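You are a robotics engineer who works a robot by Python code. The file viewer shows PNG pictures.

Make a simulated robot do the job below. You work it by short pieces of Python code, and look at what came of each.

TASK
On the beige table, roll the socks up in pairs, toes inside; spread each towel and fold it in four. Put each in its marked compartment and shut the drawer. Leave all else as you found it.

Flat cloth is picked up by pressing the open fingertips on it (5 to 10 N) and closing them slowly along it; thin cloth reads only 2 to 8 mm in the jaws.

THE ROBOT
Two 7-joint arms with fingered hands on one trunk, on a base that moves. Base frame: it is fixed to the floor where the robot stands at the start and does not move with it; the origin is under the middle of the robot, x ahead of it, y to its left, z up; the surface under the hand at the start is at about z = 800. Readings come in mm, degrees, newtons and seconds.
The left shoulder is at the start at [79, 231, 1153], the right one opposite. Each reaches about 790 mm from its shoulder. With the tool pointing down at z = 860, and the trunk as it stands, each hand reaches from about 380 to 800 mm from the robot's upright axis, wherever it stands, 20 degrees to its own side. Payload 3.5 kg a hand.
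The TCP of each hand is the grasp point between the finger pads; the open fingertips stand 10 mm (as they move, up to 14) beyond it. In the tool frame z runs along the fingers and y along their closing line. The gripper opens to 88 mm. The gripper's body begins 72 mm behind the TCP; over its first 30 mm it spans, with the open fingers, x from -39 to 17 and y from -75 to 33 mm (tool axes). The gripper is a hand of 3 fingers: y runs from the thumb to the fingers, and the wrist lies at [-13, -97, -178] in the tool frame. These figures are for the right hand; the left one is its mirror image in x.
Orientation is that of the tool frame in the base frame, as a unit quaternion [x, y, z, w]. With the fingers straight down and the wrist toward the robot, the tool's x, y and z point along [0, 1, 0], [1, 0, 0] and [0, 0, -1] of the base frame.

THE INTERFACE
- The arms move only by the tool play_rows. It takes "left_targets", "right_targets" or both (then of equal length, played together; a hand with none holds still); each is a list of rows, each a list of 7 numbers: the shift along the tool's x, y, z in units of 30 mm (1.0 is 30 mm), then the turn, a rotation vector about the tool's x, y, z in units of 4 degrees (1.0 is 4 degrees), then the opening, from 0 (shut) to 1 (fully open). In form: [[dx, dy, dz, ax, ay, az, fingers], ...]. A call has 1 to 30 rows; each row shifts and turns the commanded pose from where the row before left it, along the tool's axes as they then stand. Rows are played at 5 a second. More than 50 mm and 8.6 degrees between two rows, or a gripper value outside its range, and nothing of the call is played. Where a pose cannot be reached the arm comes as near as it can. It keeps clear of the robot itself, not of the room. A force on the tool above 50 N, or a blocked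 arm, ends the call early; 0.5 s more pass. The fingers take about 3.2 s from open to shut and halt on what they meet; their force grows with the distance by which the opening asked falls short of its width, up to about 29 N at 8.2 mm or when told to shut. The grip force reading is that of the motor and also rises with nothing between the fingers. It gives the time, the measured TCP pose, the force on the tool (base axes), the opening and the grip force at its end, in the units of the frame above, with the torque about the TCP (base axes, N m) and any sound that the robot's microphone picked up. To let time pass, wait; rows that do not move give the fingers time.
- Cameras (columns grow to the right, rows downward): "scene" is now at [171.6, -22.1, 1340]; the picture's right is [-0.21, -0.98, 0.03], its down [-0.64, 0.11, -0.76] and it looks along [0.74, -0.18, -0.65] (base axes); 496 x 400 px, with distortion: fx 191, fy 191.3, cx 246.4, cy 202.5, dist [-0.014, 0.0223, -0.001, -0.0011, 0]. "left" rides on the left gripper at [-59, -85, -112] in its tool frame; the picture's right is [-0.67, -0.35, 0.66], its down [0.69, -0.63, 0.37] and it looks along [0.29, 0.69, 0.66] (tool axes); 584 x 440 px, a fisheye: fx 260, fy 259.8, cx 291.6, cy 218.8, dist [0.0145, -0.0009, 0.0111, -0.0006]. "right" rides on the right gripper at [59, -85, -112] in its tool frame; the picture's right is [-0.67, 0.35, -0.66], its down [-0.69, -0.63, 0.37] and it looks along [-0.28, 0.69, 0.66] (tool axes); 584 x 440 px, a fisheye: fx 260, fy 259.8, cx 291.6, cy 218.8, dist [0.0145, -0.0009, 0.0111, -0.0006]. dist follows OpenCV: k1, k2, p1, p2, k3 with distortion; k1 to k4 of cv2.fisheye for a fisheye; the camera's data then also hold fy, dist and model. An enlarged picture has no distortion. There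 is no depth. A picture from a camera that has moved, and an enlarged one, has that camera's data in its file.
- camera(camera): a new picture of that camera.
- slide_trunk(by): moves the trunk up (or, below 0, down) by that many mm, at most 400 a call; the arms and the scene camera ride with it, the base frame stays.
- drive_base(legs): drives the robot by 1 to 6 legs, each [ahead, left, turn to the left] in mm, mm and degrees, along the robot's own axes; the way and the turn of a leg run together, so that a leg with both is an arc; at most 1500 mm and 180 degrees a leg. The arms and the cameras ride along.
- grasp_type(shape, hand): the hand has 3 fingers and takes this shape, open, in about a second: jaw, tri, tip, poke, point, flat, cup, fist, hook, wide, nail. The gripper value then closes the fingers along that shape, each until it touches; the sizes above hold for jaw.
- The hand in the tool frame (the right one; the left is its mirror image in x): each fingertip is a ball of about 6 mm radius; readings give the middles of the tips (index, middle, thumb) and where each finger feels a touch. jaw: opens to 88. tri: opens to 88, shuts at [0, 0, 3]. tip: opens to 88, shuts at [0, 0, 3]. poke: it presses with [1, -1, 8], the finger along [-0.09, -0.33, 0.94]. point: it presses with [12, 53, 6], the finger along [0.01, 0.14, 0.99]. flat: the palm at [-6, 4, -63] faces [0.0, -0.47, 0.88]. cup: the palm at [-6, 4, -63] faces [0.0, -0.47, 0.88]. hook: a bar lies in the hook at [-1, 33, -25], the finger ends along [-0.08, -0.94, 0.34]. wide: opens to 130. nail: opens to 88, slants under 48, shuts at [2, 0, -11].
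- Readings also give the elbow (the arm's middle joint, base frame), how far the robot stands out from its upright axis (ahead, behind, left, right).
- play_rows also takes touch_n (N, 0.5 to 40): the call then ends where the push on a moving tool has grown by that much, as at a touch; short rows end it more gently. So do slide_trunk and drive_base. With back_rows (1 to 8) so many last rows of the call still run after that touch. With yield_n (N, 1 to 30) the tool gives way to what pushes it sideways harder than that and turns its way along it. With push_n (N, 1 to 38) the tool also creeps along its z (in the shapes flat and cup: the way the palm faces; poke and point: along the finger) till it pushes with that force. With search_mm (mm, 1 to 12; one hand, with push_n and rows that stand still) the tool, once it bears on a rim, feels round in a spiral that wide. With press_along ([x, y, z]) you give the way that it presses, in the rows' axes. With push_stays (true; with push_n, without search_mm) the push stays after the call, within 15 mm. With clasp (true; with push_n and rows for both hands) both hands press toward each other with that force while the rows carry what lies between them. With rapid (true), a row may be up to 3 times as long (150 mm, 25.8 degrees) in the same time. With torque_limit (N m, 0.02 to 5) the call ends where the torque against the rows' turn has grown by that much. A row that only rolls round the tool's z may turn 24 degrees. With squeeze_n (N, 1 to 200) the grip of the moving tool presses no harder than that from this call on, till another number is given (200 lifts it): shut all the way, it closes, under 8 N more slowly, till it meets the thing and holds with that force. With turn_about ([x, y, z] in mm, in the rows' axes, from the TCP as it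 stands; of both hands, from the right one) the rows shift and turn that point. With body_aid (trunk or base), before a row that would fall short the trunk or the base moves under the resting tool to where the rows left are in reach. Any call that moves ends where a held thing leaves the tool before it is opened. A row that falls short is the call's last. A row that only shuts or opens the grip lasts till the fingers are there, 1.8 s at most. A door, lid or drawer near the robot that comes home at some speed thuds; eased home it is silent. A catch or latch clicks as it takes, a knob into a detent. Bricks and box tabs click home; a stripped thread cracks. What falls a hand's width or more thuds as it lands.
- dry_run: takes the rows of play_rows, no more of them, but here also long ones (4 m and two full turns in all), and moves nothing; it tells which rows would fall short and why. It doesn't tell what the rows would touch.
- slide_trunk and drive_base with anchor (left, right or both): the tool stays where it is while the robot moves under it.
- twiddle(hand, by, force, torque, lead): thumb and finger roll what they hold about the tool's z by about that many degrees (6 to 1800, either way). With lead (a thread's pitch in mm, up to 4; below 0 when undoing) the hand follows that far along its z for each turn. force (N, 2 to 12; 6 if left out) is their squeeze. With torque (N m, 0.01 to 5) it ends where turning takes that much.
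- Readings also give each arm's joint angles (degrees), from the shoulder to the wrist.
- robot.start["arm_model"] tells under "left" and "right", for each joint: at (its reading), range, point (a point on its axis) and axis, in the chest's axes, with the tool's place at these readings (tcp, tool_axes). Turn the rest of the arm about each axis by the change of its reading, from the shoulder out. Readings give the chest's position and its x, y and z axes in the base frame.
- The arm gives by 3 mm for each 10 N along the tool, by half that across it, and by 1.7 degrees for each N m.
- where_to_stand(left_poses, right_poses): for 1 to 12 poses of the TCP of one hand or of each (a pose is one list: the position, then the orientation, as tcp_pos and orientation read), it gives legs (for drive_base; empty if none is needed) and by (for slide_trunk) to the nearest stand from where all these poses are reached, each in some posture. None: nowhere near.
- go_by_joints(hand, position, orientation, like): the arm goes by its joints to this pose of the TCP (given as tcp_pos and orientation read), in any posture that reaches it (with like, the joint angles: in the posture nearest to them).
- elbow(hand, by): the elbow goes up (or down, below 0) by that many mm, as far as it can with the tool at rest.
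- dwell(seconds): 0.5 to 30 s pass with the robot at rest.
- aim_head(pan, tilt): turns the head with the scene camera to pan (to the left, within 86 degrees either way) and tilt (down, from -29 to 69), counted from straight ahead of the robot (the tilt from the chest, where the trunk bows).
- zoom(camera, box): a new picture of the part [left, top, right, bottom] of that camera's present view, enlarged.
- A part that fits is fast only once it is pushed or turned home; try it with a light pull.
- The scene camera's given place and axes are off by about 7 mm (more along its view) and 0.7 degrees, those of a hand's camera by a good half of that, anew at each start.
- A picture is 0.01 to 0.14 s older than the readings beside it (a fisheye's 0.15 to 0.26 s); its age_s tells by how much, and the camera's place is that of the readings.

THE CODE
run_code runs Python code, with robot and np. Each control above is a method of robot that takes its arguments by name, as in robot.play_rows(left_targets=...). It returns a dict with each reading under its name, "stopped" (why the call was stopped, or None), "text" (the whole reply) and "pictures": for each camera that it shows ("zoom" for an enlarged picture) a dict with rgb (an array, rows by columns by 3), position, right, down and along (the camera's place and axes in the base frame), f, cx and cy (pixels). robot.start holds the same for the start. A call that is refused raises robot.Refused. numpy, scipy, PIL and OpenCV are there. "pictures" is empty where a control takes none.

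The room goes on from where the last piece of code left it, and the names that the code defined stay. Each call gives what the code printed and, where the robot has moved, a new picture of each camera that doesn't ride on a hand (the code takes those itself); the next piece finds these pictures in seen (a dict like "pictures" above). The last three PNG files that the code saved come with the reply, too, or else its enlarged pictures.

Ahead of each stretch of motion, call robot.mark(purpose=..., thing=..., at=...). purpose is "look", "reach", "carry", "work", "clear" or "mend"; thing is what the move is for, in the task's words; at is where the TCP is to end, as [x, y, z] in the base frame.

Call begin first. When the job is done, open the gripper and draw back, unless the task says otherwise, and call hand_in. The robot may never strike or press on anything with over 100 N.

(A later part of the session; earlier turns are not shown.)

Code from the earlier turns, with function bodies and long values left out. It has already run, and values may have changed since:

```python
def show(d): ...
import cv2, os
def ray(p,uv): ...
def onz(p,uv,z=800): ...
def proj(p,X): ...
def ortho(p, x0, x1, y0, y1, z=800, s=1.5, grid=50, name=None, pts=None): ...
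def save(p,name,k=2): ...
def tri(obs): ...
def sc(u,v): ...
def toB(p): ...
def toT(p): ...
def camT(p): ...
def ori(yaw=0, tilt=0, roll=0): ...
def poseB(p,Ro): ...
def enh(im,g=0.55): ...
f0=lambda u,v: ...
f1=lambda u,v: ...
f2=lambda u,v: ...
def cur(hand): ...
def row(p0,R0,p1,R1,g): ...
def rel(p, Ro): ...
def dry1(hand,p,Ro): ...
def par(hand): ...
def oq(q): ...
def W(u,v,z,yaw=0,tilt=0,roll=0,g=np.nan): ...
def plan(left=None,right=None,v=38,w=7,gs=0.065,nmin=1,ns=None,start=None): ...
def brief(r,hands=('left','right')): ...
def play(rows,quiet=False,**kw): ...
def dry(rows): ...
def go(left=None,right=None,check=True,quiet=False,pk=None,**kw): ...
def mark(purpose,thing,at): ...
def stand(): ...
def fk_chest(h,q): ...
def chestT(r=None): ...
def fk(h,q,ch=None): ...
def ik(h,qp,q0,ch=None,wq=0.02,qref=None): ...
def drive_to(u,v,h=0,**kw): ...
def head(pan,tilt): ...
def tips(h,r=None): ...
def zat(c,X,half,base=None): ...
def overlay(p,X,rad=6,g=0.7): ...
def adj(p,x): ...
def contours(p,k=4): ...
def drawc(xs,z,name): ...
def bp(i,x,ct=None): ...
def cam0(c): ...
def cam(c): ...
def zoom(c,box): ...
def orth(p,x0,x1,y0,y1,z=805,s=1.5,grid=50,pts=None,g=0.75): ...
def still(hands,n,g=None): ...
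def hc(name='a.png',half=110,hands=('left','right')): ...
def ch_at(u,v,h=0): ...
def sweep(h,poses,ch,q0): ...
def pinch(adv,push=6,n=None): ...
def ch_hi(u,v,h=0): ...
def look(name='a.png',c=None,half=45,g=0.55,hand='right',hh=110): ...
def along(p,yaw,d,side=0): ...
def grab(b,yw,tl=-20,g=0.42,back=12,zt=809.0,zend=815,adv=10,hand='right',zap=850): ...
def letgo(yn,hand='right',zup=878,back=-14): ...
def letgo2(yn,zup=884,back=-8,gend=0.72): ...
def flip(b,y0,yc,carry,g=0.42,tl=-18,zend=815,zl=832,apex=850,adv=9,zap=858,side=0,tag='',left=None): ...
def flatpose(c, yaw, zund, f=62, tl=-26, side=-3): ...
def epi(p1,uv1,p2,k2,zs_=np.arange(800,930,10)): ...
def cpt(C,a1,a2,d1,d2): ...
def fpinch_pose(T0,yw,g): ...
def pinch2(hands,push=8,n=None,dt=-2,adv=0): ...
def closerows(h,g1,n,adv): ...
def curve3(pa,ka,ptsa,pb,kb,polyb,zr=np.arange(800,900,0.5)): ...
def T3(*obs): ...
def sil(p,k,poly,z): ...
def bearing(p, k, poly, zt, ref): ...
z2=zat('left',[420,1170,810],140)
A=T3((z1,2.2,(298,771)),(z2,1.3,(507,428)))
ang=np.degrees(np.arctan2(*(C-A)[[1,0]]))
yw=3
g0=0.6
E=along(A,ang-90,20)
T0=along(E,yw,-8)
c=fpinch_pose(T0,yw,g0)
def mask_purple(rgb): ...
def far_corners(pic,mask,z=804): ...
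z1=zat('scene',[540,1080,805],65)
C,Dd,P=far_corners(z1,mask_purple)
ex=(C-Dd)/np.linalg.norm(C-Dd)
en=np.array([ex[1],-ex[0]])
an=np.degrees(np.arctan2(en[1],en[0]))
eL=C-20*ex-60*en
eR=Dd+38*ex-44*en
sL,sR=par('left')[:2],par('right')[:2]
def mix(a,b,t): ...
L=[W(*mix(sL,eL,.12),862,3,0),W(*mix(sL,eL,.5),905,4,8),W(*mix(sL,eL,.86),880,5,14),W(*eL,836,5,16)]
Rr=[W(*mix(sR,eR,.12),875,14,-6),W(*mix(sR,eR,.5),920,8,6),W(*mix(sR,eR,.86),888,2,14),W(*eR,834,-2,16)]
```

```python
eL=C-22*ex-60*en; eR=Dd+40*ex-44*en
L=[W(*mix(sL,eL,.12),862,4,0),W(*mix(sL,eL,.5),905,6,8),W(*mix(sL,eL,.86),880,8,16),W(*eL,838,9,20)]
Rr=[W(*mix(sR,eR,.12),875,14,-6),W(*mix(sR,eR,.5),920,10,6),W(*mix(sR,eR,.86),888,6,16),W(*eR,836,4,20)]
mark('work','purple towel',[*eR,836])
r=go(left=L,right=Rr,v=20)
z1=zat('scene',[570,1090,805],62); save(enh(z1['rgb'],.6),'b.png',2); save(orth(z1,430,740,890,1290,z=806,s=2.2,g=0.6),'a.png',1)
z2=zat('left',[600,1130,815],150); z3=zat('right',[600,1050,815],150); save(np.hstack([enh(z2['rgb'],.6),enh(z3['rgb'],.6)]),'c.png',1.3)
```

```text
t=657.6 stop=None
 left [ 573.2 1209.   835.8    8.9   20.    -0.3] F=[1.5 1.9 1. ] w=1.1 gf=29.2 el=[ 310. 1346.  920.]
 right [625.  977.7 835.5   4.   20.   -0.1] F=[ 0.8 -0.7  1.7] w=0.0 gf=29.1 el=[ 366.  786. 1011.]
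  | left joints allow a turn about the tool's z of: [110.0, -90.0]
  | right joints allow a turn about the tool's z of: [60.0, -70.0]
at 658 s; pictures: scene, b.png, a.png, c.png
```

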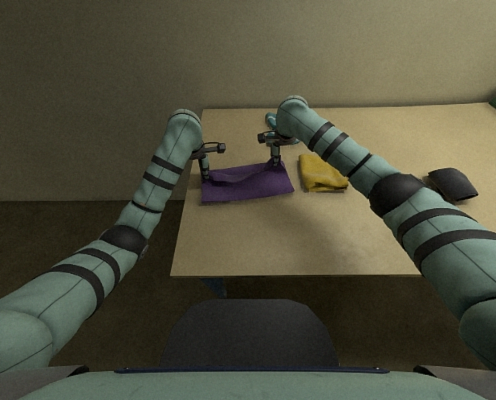

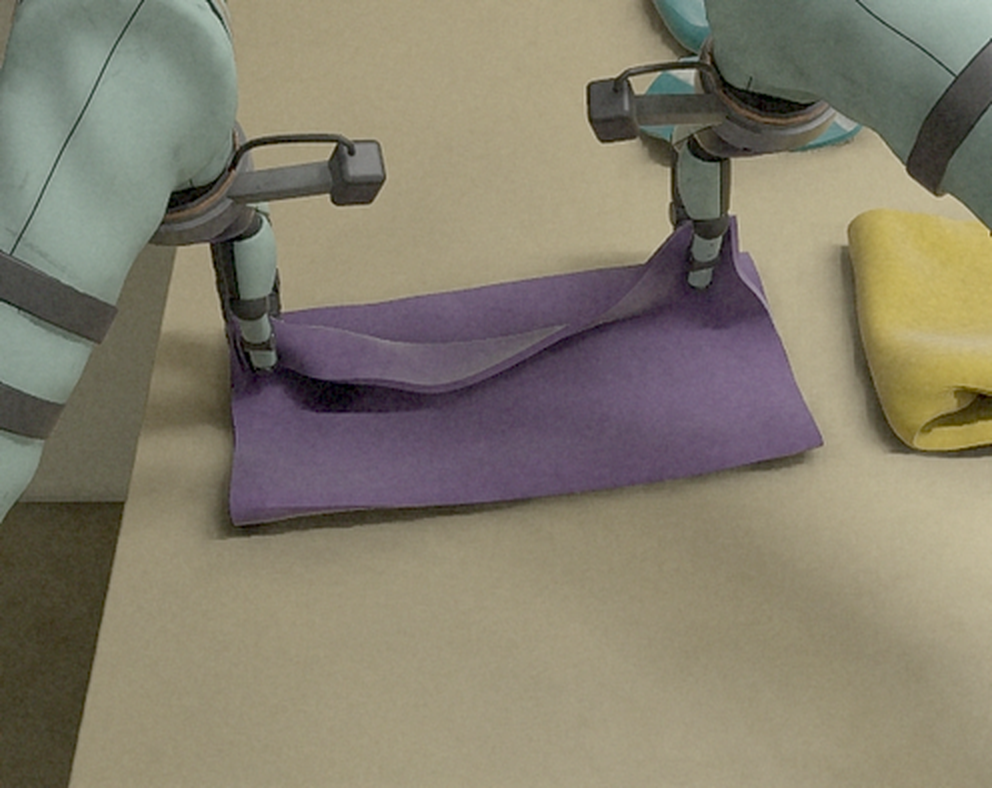

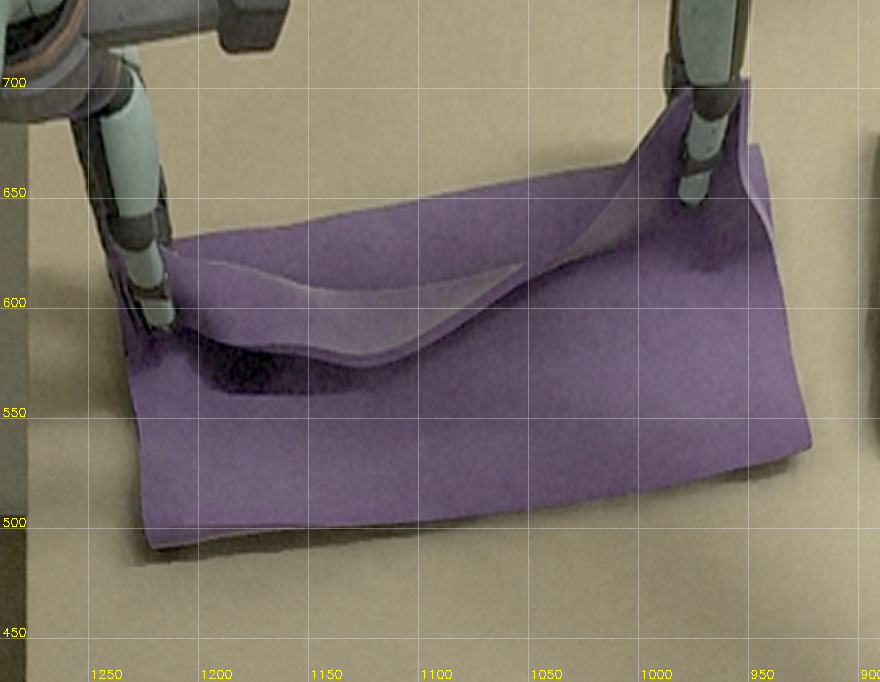

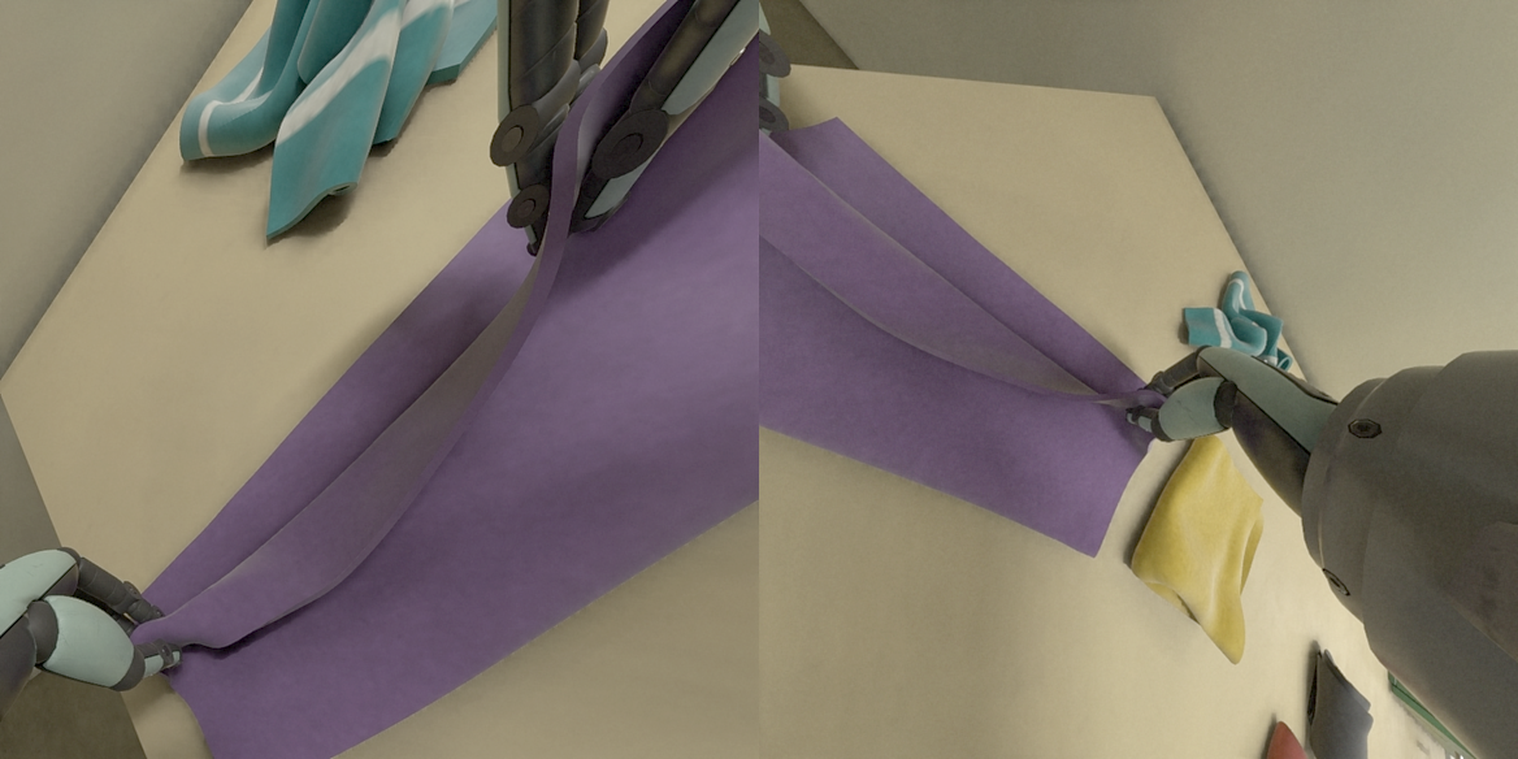

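```python
mark('clear','purple towel',[680,985,870])
def rel(e,yw,t0=20,z0=830,back=-8):
    e=along(e,an,back)
    return [W(*e,z0,yw,t0,g=0.08),W(*along(e,an,18),z0+2,yw,t0-3,g=0.5),W(*along(e,an,48),z0+4,yw,12,g=0.66),W(*along(e,an,66),z0+8,yw,8,g=0.68),W(*along(e,an,66),z0+40,yw,4,g=0.68)]
r=go(left=rel(eL,9),right=rel(eR,4),v=12,gs=0.1)
z1=zat('scene',[570,1090,805],62); save(enh(z1['rgb'],.6),'b.png',2)
z2=zat('left',[600,1130,815],150); z3=zat('right',[600,1050,815],150); save(np.hstack([enh(z2['rgb'],.6),enh(z3['rgb'],.6)]),'c.png',1.3)
```

```text
t=660.4 stop=None
 left [ 631.  1218.3  869.8    8.9    3.6    0.1] F=[-0.6 -0.6  0.4] w=58.5 gf=0.1 el=[ 324. 1363.  939.]
 right [681.4 986.5 869.6   3.8   4.1   0.5] F=[ 0.1 -0.2  1.2] w=60.5 gf=0.1 el=[ 371.  789. 1021.]
  | left joints allow a turn about the tool's z of: [110.0, -90.0]
  | right joints allow a turn about the tool's z of: [60.0, -70.0]
at 660 s; pictures: scene, b.png, c.png
```

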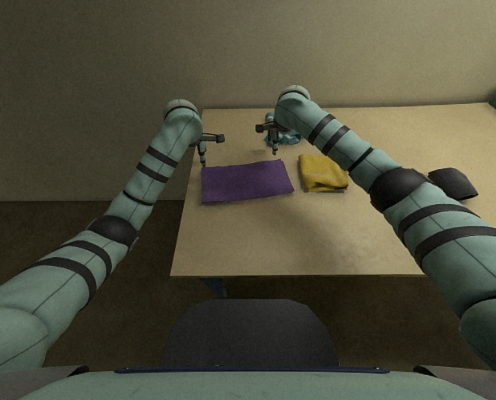

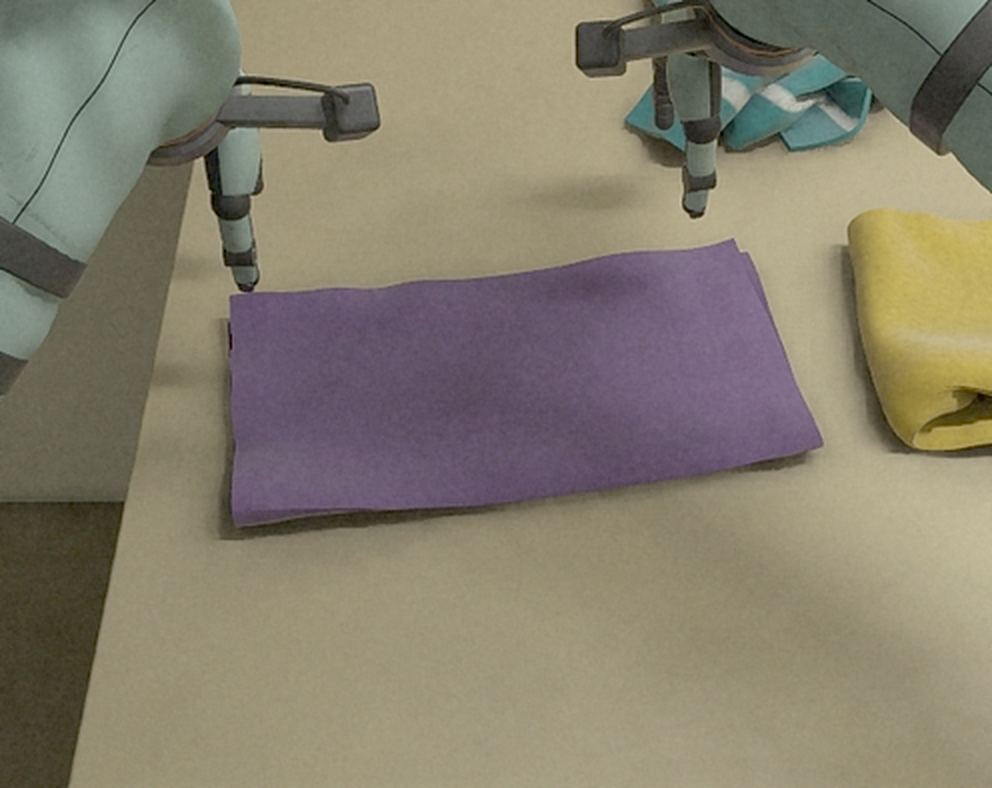

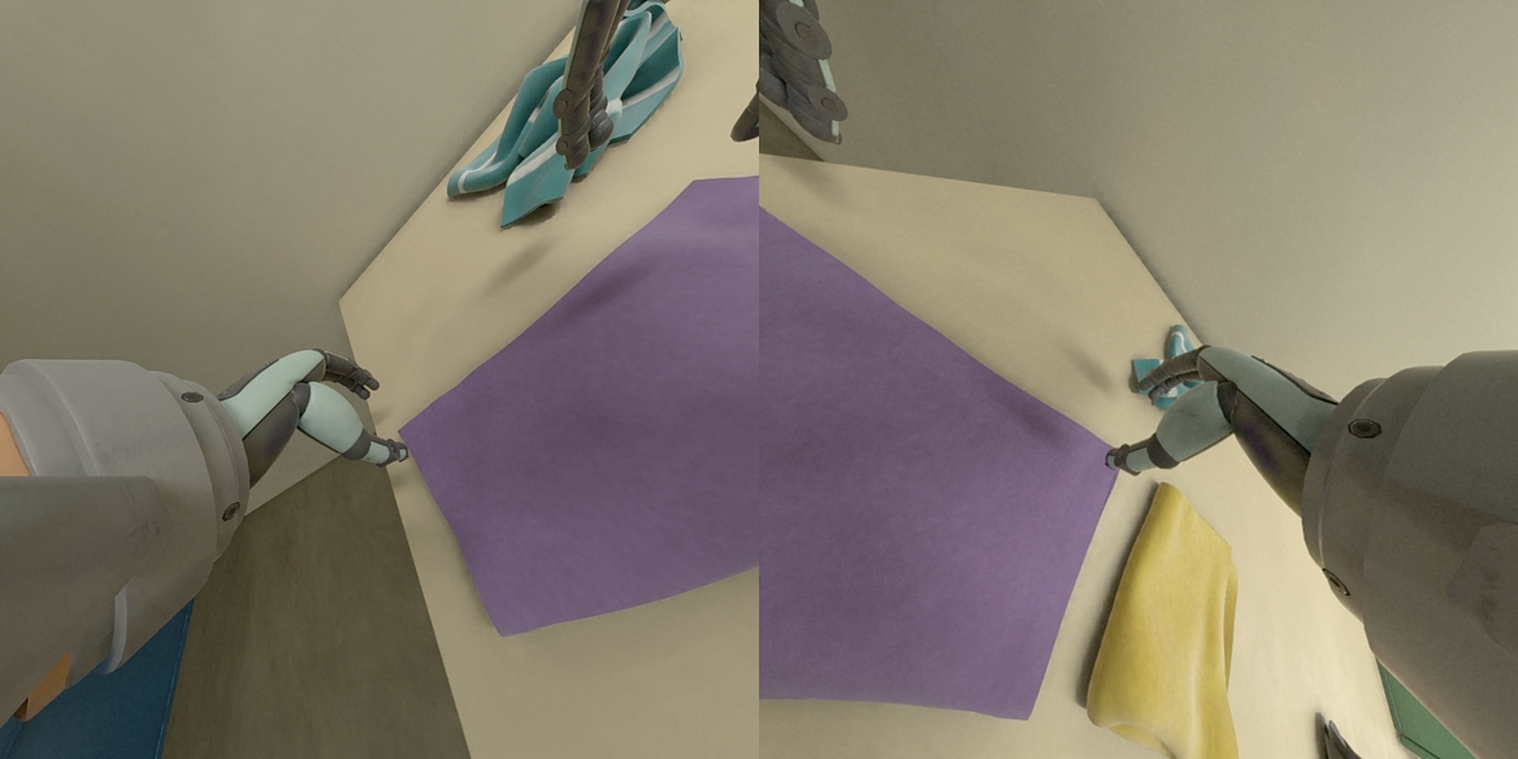

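```python
for n,uv,z in [('A',(231,296),809),('foldL',(234,524),812),('foldR',(822,444),812),('D',(748,253),804),('B',(734,240),809),('midL',(232,400),808),('midR',(782,345),806)]: print(n,onz(z1,np.array(uv)/2,z).round(1))
mL=onz(z1,(232/2,395/2),808)[0][:2]; mR=onz(z1,(780/2,340/2),806)[0][:2]; yw=np.degrees(np.arctan2(*(mR-mL)[[1,0]])); print(mL,mR,yw)
g0=0.61; c=fpinch_pose(along(mL,yw,-8),yw,g0)
mark('reach','purple towel',[*along(c,yw,14),813])
r=drive_to(22,1000,0)
r=go(left=[W(600,1175,872,-35,0,g=g0),W(*c,850,yw,-6),W(*c,826,yw,-6)],right=[W(610,850,915,15,0),W(520,800,935,35,-4),W(510,795,938,38,-4,g=0.5)],v=[25,25,14],w=7.5)
z2=zat('left',[*mL,808],130); save(enh(z2['rgb'],.6),'a.png',1.4); print(tips('left'))
print(proj(z2,[[*mL,808]])*1.4)
```

```text
A [[ 640.7 1239.7  809. ]]
foldL [[ 487.3 1219.4  812. ]]
foldR [[532.4 923.4 812. ]]
D [[674.9 944.5 804. ]]
B [[680.5 952.8 809. ]]
midL [[ 567.6 1230.7  808. ]]
midR [[603.6 933.9 806. ]]
[ 571.  1231.1] [607.2 934.6] -83.03139657307553
stand [ 25.1 995.6  -0.1]
t=661.9 stop=None
 left [ 632.9 1141.4  869.8    9.1    3.8    0.3] F=[0.8 0.9 1.2] w=58.5 gf=0.0 el=[ 325. 1287.  938.]
 right [684.8 910.1 869.6   4.2   4.2   0.6] F=[-0.3  0.1  0.8] w=60.5 gf=0.1 el=[ 376.  713. 1021.]
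t=666.1 stop=None
 left [ 574.1 1208.7  825.7  -82.7   -6.     0. ] F=[-0.2  2.4  3.2] w=54.1 gf=0.0 el=[ 291. 1374.  942.]
 right [509.3 797.8 938.8  37.8  -4.   -0.1] F=[ 0.6 -0.9  1.6] w=41.1 gf=0.1 el=[ 243.  518. 1027.]
  | left joints allow a turn about the tool's z of: [200.0, -180.0]
  | right joints allow a turn about the tool's z of: [80.0, -110.0]
[[ 572.8 1175.8  825.3]
 [ 587.3 1176.8  825.8]
 [ 569.2 1242.1  819. ]]
[[355.5 302.4]]
at 666 s; pictures: scene, a.png
```

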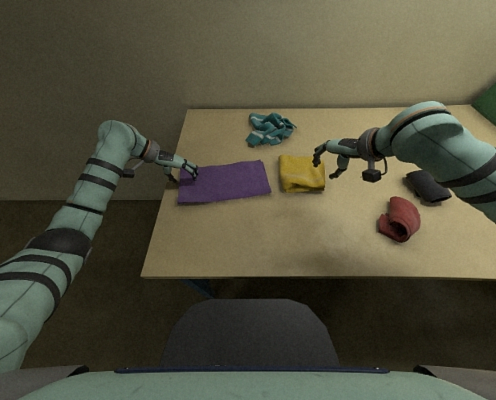

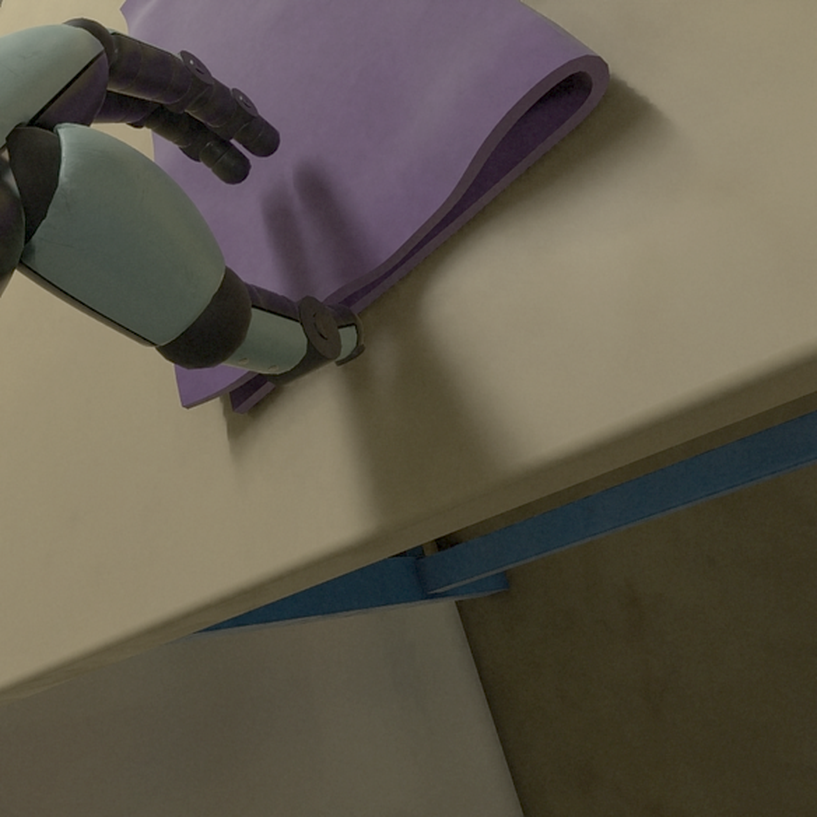

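```python
p0=par('left')
r=go(left=[W(p0[0],p0[1]-1,813,yw,-6.5)],v=12)
r=play(still(['left'],4),push_n=8); print(tips('left'))
r=play({'left':closerows('left',0.0,14,+20)+[[0,0,0,0,0,0,0.]]*2},push_n=8); print(tips('left'))
look('a.png',half=36,hand='left',hh=110,g=0.6)
z1=zat('scene',[580,1060,805],62); save(enh(z1['rgb'],.6),'b.png',2)
```

```text
t=666.8 stop=None
 left [ 573.8 1206.9  813.6  -83.3   -6.5   -0.2] F=[0.9 2.  5.6] w=53.9 gf=0.1 el=[ 289. 1369.  938.]
  | left_touch: [-, -, [-3.1, -38.3, 8.9]]
  | left joints allow a turn about the tool's z of: [190.0, -180.0]
t=667.9 stop=None
 left [ 573.7 1206.9  813.4  -83.3   -6.3   -0.1] F=[0.7 1.9 6.1] w=53.5 gf=0.1 el=[ 290. 1369.  938.]
  | left_mean force: [1.22, 2.0, 6.93]
  | left_touch: [-, -, [-2.6, -37.9, 8.3]]
  | right_mean force: [0.57, -0.96, 1.52]
  | left joints allow a turn about the tool's z of: [190.0, -180.0]
[[ 572.1 1174.   813.2]
 [ 586.8 1174.9  812.1]
 [ 570.1 1240.2  807.2]]
t=671.6 stop=None
 left [ 575.7 1187.   813.1  -83.3   -6.7   -0.1] F=[0.6 4.1 7.3] w=8.4 gf=29.6 el=[ 294. 1360.  936.]
  | left_mean force: [0.07, 3.98, 7.14]
  | right_mean force: [0.57, -0.49, 1.88]
  | left joints allow a turn about the tool's z of: [190.0, -170.0]
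[[ 571.7 1175.8  811.5]
 [ 586.4 1178.2  812.3]
 [ 574.2 1192.3  811. ]]
at 672 s; pictures: scene, a.png, b.png
```

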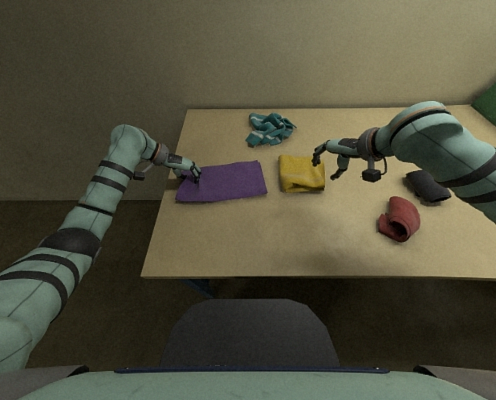

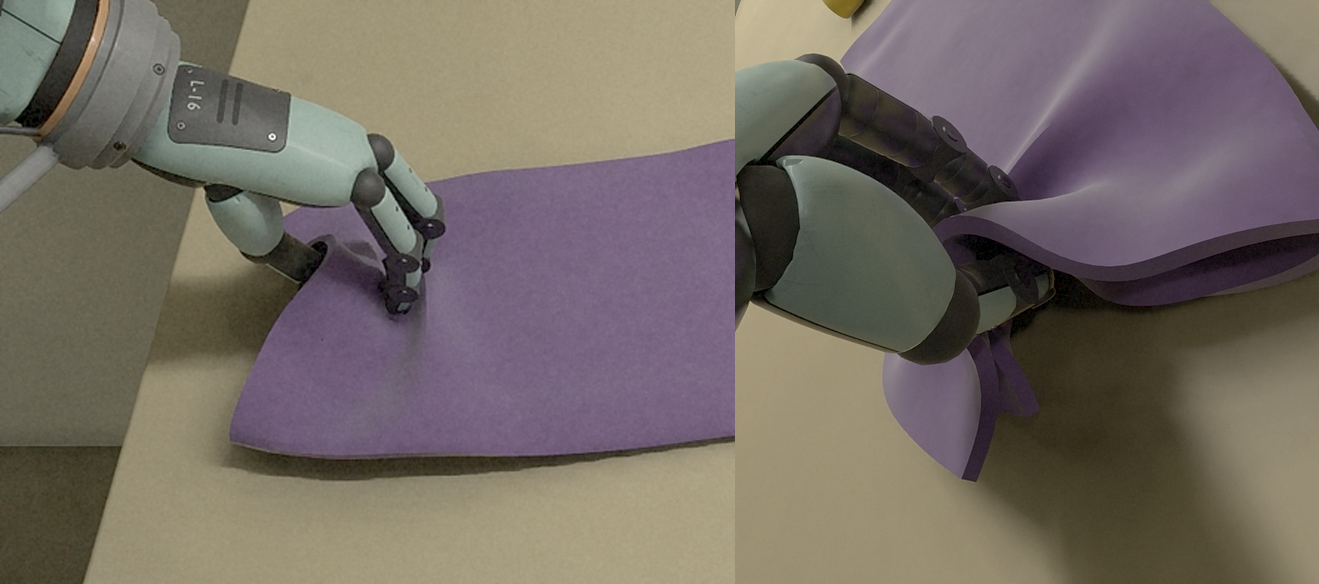

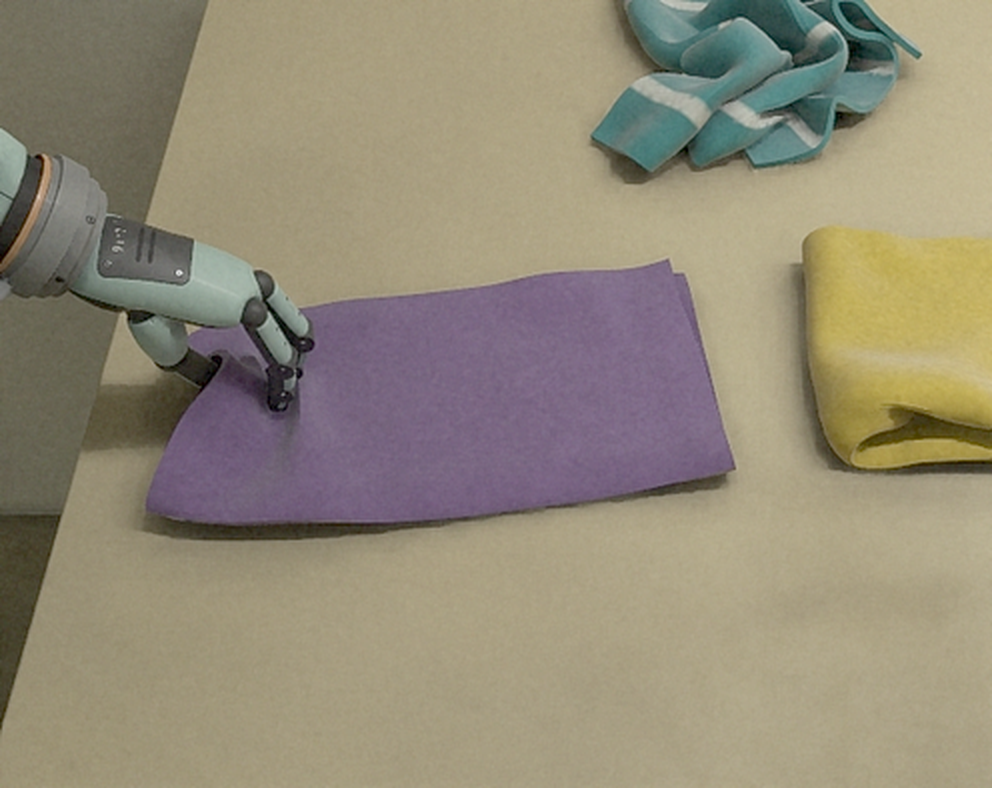

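```python
fR=onz(z1,(735/2,467/2),811)[0][:2]; dR=onz(z1,(685/2,273/2),804)[0][:2]; print(fR,dR)
e1=(dR-fR)/np.linalg.norm(dR-fR); ya=np.degrees(np.arctan2(e1[1],e1[0]))-90; print(ya)
s=par('left')[:2]; foot=fR+e1*((s-fR)@e1); print(foot,(s-fR)@e1)
e=along(foot,ya,-50)
mark('work','purple towel',[*e,848])
r=go(left=[W(*mix(s,e,.12),868,ya,0),W(*mix(s,e,.5),912,ya,12),W(*mix(s,e,.83),890,ya,22),W(*e,849,ya,26)],v=18)
z1=zat('scene',[590,1020,815],48); save(enh(z1['rgb'],.6),'b.png',2); save(orth(z1,460,720,900,1180,z=812,s=3,g=.6),'a.png',1)
z2=zat('left',[590,1050,815],150); z3=zat('right',[590,1000,825],90); save(np.hstack([enh(z2['rgb'],.6),enh(z3['rgb'],.6)]),'c.png',1.3)
```

```text
[530.  935.9] [672.6 955.4]
-82.2161215160468
[608.5 946.7] 79.2577973949113
t=675.6 stop=None
 left [602.3 996.  846.6 -82.4  25.9   0.1] F=[1.5 2.1 3.4] w=3.5 gf=29.1 el=[ 383. 1186. 1037.]
  | left joints allow a turn about the tool's z of: [10.0, -120.0]
at 676 s; pictures: scene, b.png, a.png, c.png
```

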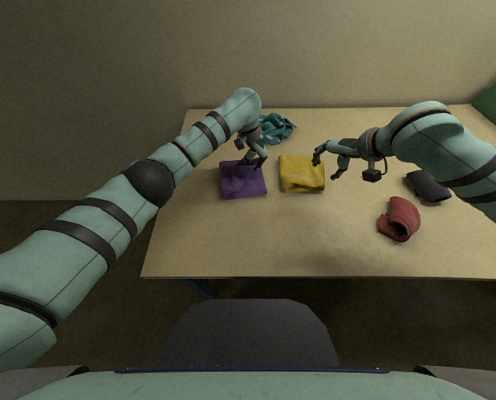

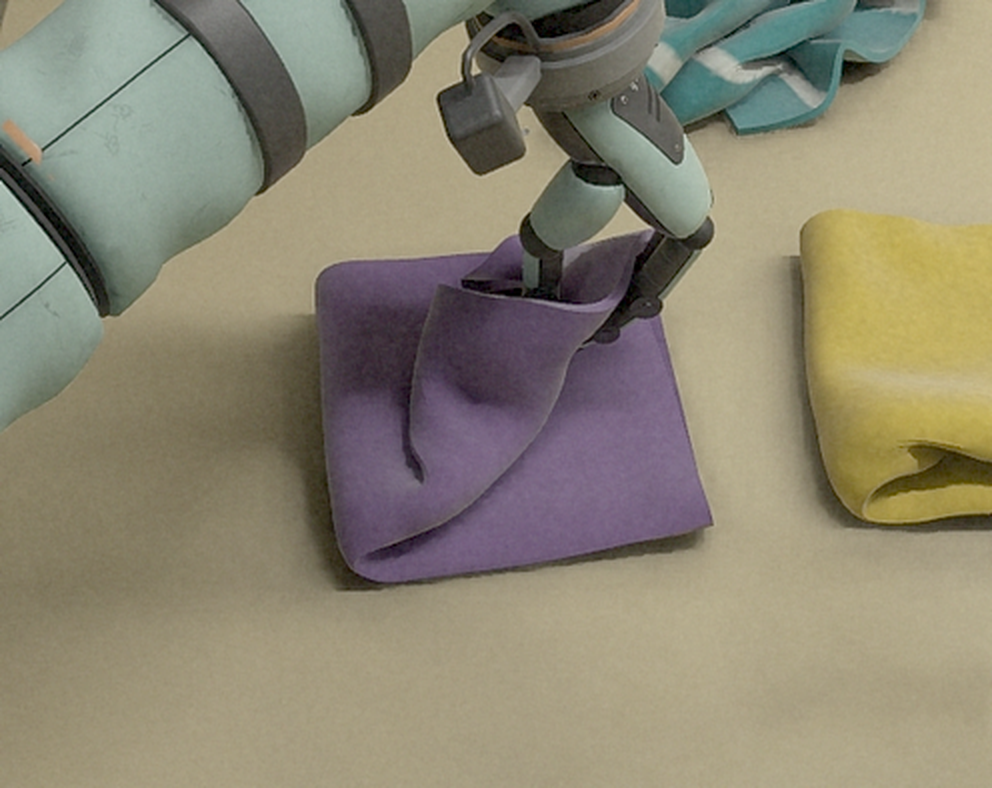

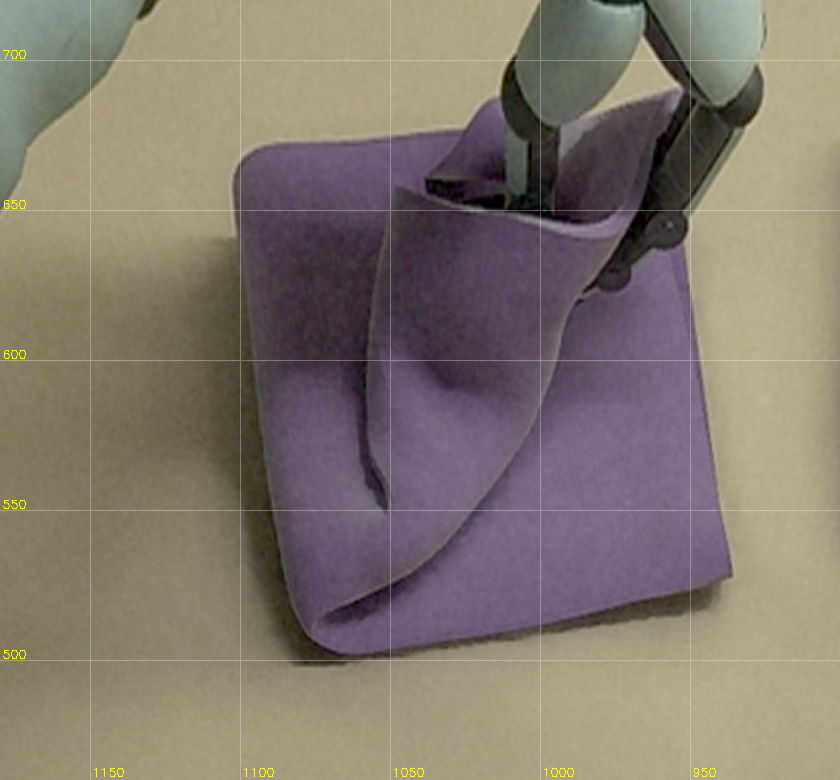

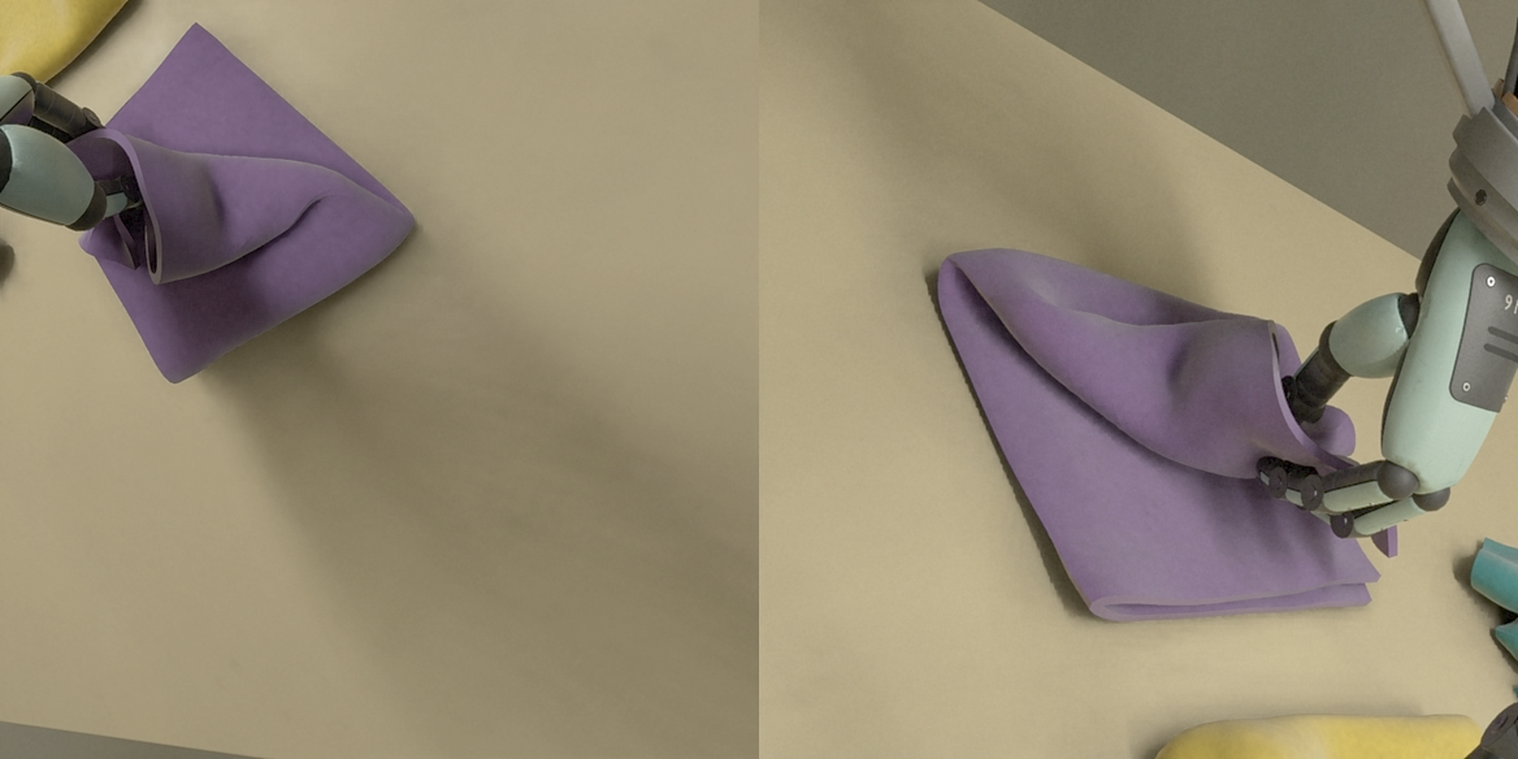

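```python
mark('clear','purple towel',[595,950,880])
r=go(left=[W(*along(e,ya,0),843,ya,24,g=0.1),W(*along(e,ya,26),844,ya,20,g=0.5),W(*along(e,ya,46),843,ya,14,g=0.6)],v=12,gs=0.1)
z1=zat('scene',[590,1020,815],48); save(enh(z1['rgb'],.6),'b.png',2)
z2=zat('left',[590,1020,815],150); z3=zat('right',[590,1000,825],90); save(np.hstack([enh(z2['rgb'],.6),enh(z3['rgb'],.6)]),'c.png',1.3); print(tips('left'))
```

```text
t=677.5 stop=None
 left [607.9 950.8 842.7 -81.8  14.3  -0. ] F=[-0.3  3.8  1.6] w=50.6 gf=0.1 el=[ 379. 1174. 1031.]
  | left joints allow a turn about the tool's z of: [10.0, -110.0]
[[608.1 920.1 832.3]
 [621.4 921.9 832.5]
 [603.8 982.5 848.7]]
at 677 s; pictures: scene, b.png, c.png
```

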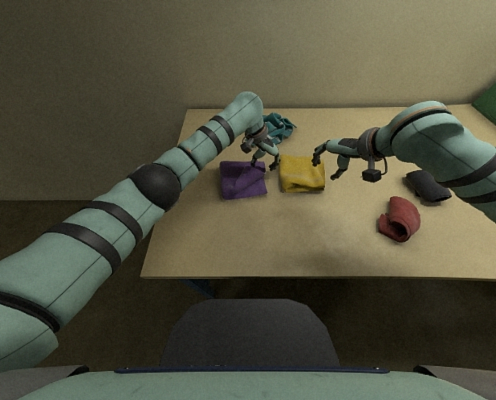

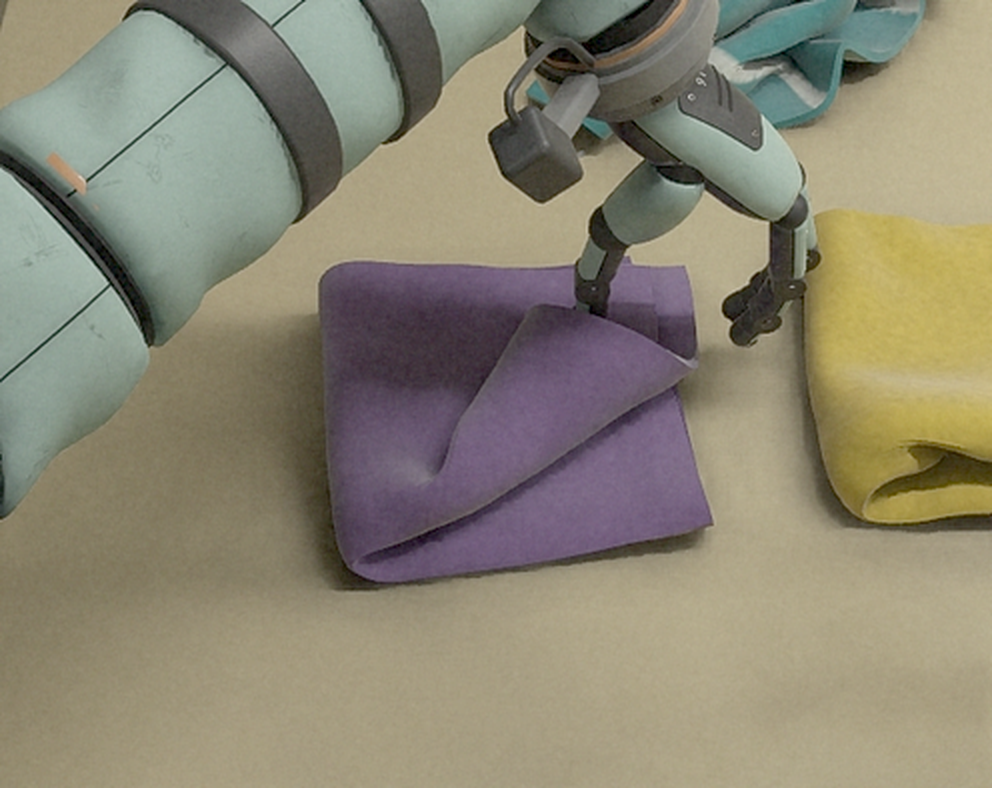

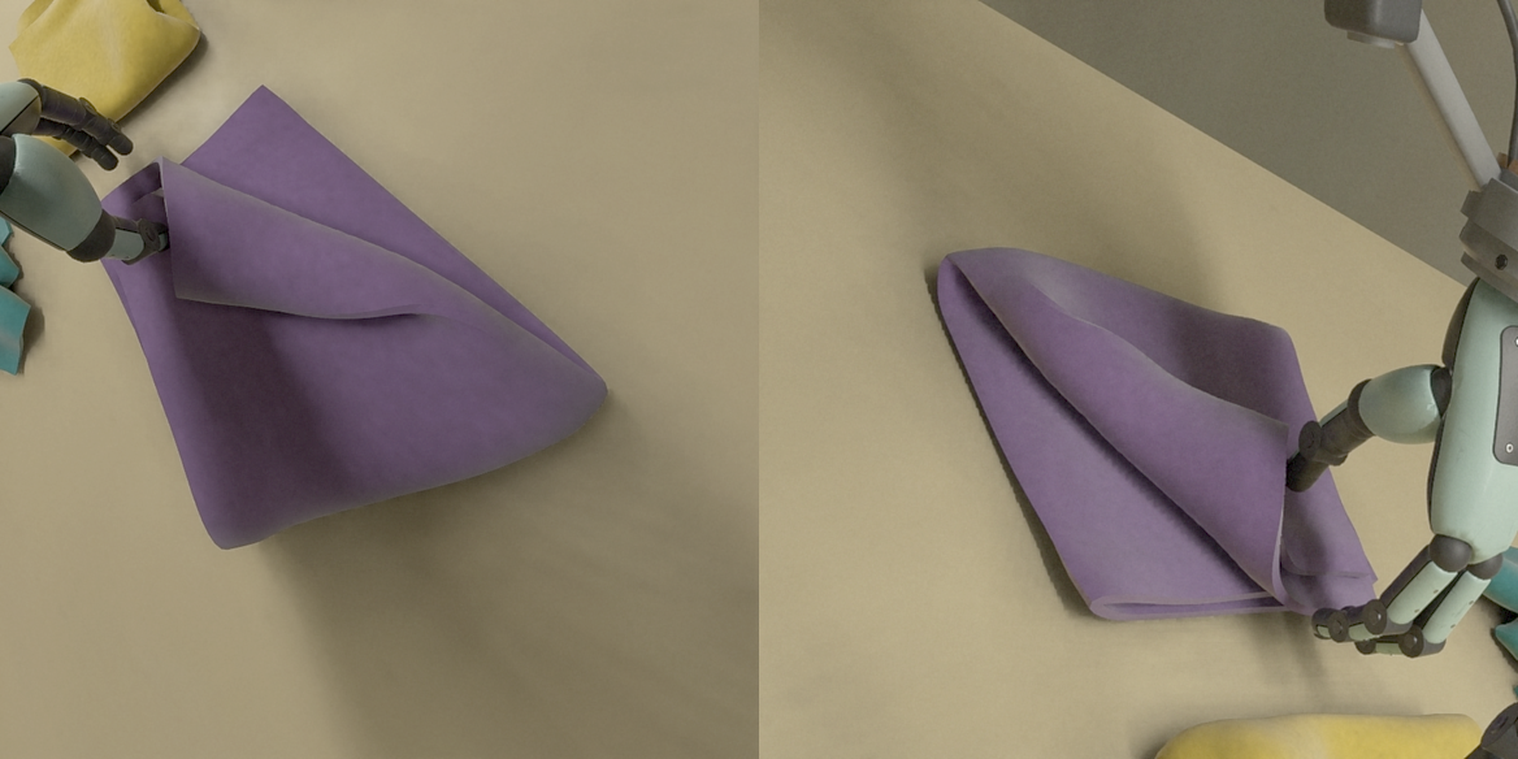

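```python
K=T3((z1,2,(533,306)),(z2,1.3,(177,297)),(z3,1.3,(1286-759,427)))
K2=T3((z1,2,(696,364)),(z2,1.3,(162,157)))
K3=T3((z1,2,(442,472)),(z2,1.3,(415,310)))
curve3(z1,2,[(470,400),(500,350)],z2,1.3,[(177,297),(330,320),(415,310)],np.arange(810,870,.5))
curve3(z1,2,[(590,312),(650,342)],z2,1.3,[(177,297),(162,157)],np.arange(810,870,.5))
```

```text
[ 609.  1005.7  849.7] [0.6 0.8 0.8]
[589.8 941.8 835. ] [1. 1.]
[ 535.9 1040.1  835.8] [1.4 1.4]
(470, 400) [ 558.6 1030.4  852. ] 3.0
(500, 350) [ 569.1 1018.6  868.5] 0.4
(590, 312) [590.8 984.1 865.5] 0.5
(650, 342) [588.2 960.3 851. ] 0.3
at 677 s; pictures: none, as the robot has not moved
```

```python
def byth(u,v,z,yw,g=0.6): return W(*along((u,v),yw,(g*88+12)/2),z+2.5,yw,0,g=g)
mark('mend','purple towel',[520,935,848])
r=go(left=[byth(610,992,838,-82),byth(572,982,840,-82),byth(538,968,842,-82),byth(512,964,850,-80),byth(505,966,885,-75)],v=11)
z1=zat('scene',[590,1020,815],48); save(enh(z1['rgb'],.6),'b.png',2)
z2=zat('left',[570,1000,815],150); z3=zat('right',[590,1000,825],90); save(np.hstack([enh(z2['rgb'],.6),enh(z3['rgb'],.6)]),'c.png',1.3); print(tips('left'))
```

```text
t=681.3 stop=None
 left [513.1 935.3 887.8 -75.3  -0.1  -0. ] F=[-0.2  1.3  0.9] w=51.7 gf=0.1 el=[ 351. 1257.  965.]
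  | left joints allow a turn about the tool's z of: [90.0, -100.0]
[[517.2 903.3 885.3]
 [530.2 905.9 884.2]
 [505.3 966.8 885.6]]
at 681 s; pictures: scene, b.png, c.png
```

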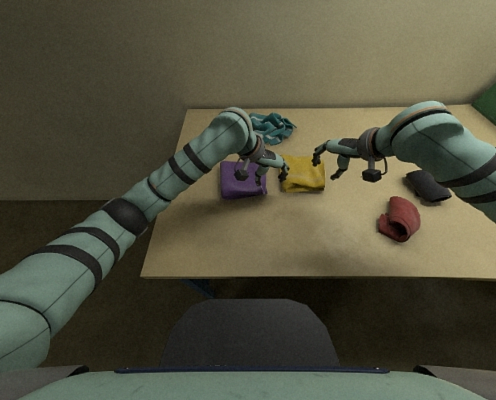

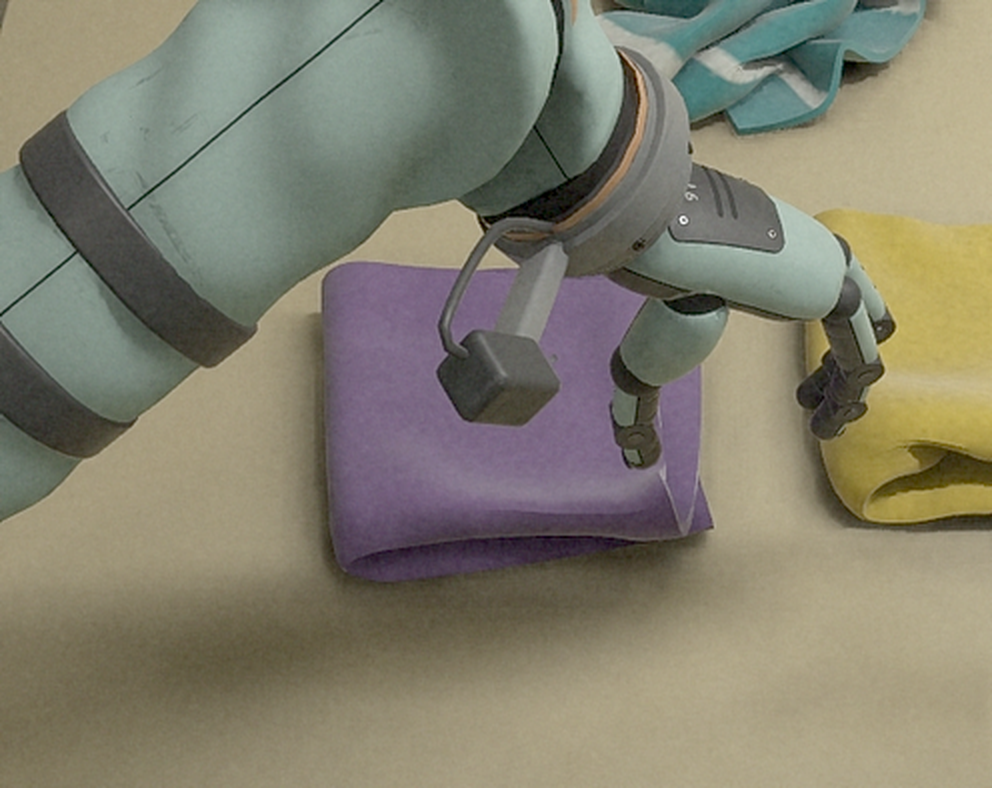

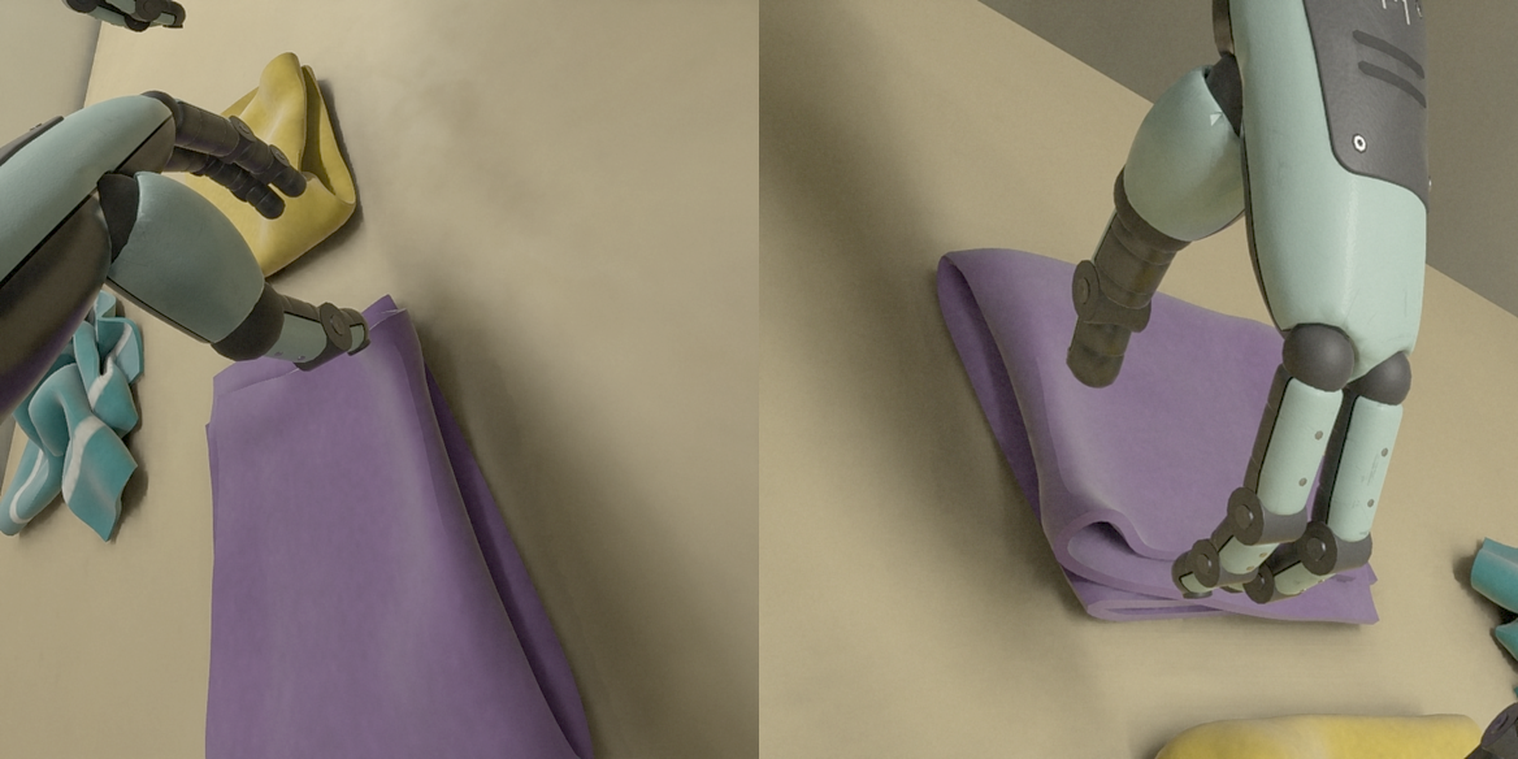

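```python
Tt=[850,910,825]
zs=zat('scene',Tt,32); zl=zat('left',Tt,70); zr=zat('right',Tt,80)
save(enh(zs['rgb'],0.7),'a.png',2.2); save(enh(zl['rgb'],0.7),'b.png',1.6); save(enh(zr['rgb'],0.7),'c.png',1.6)
```

```text
at 681 s; pictures: a.png, b.png, c.png
```

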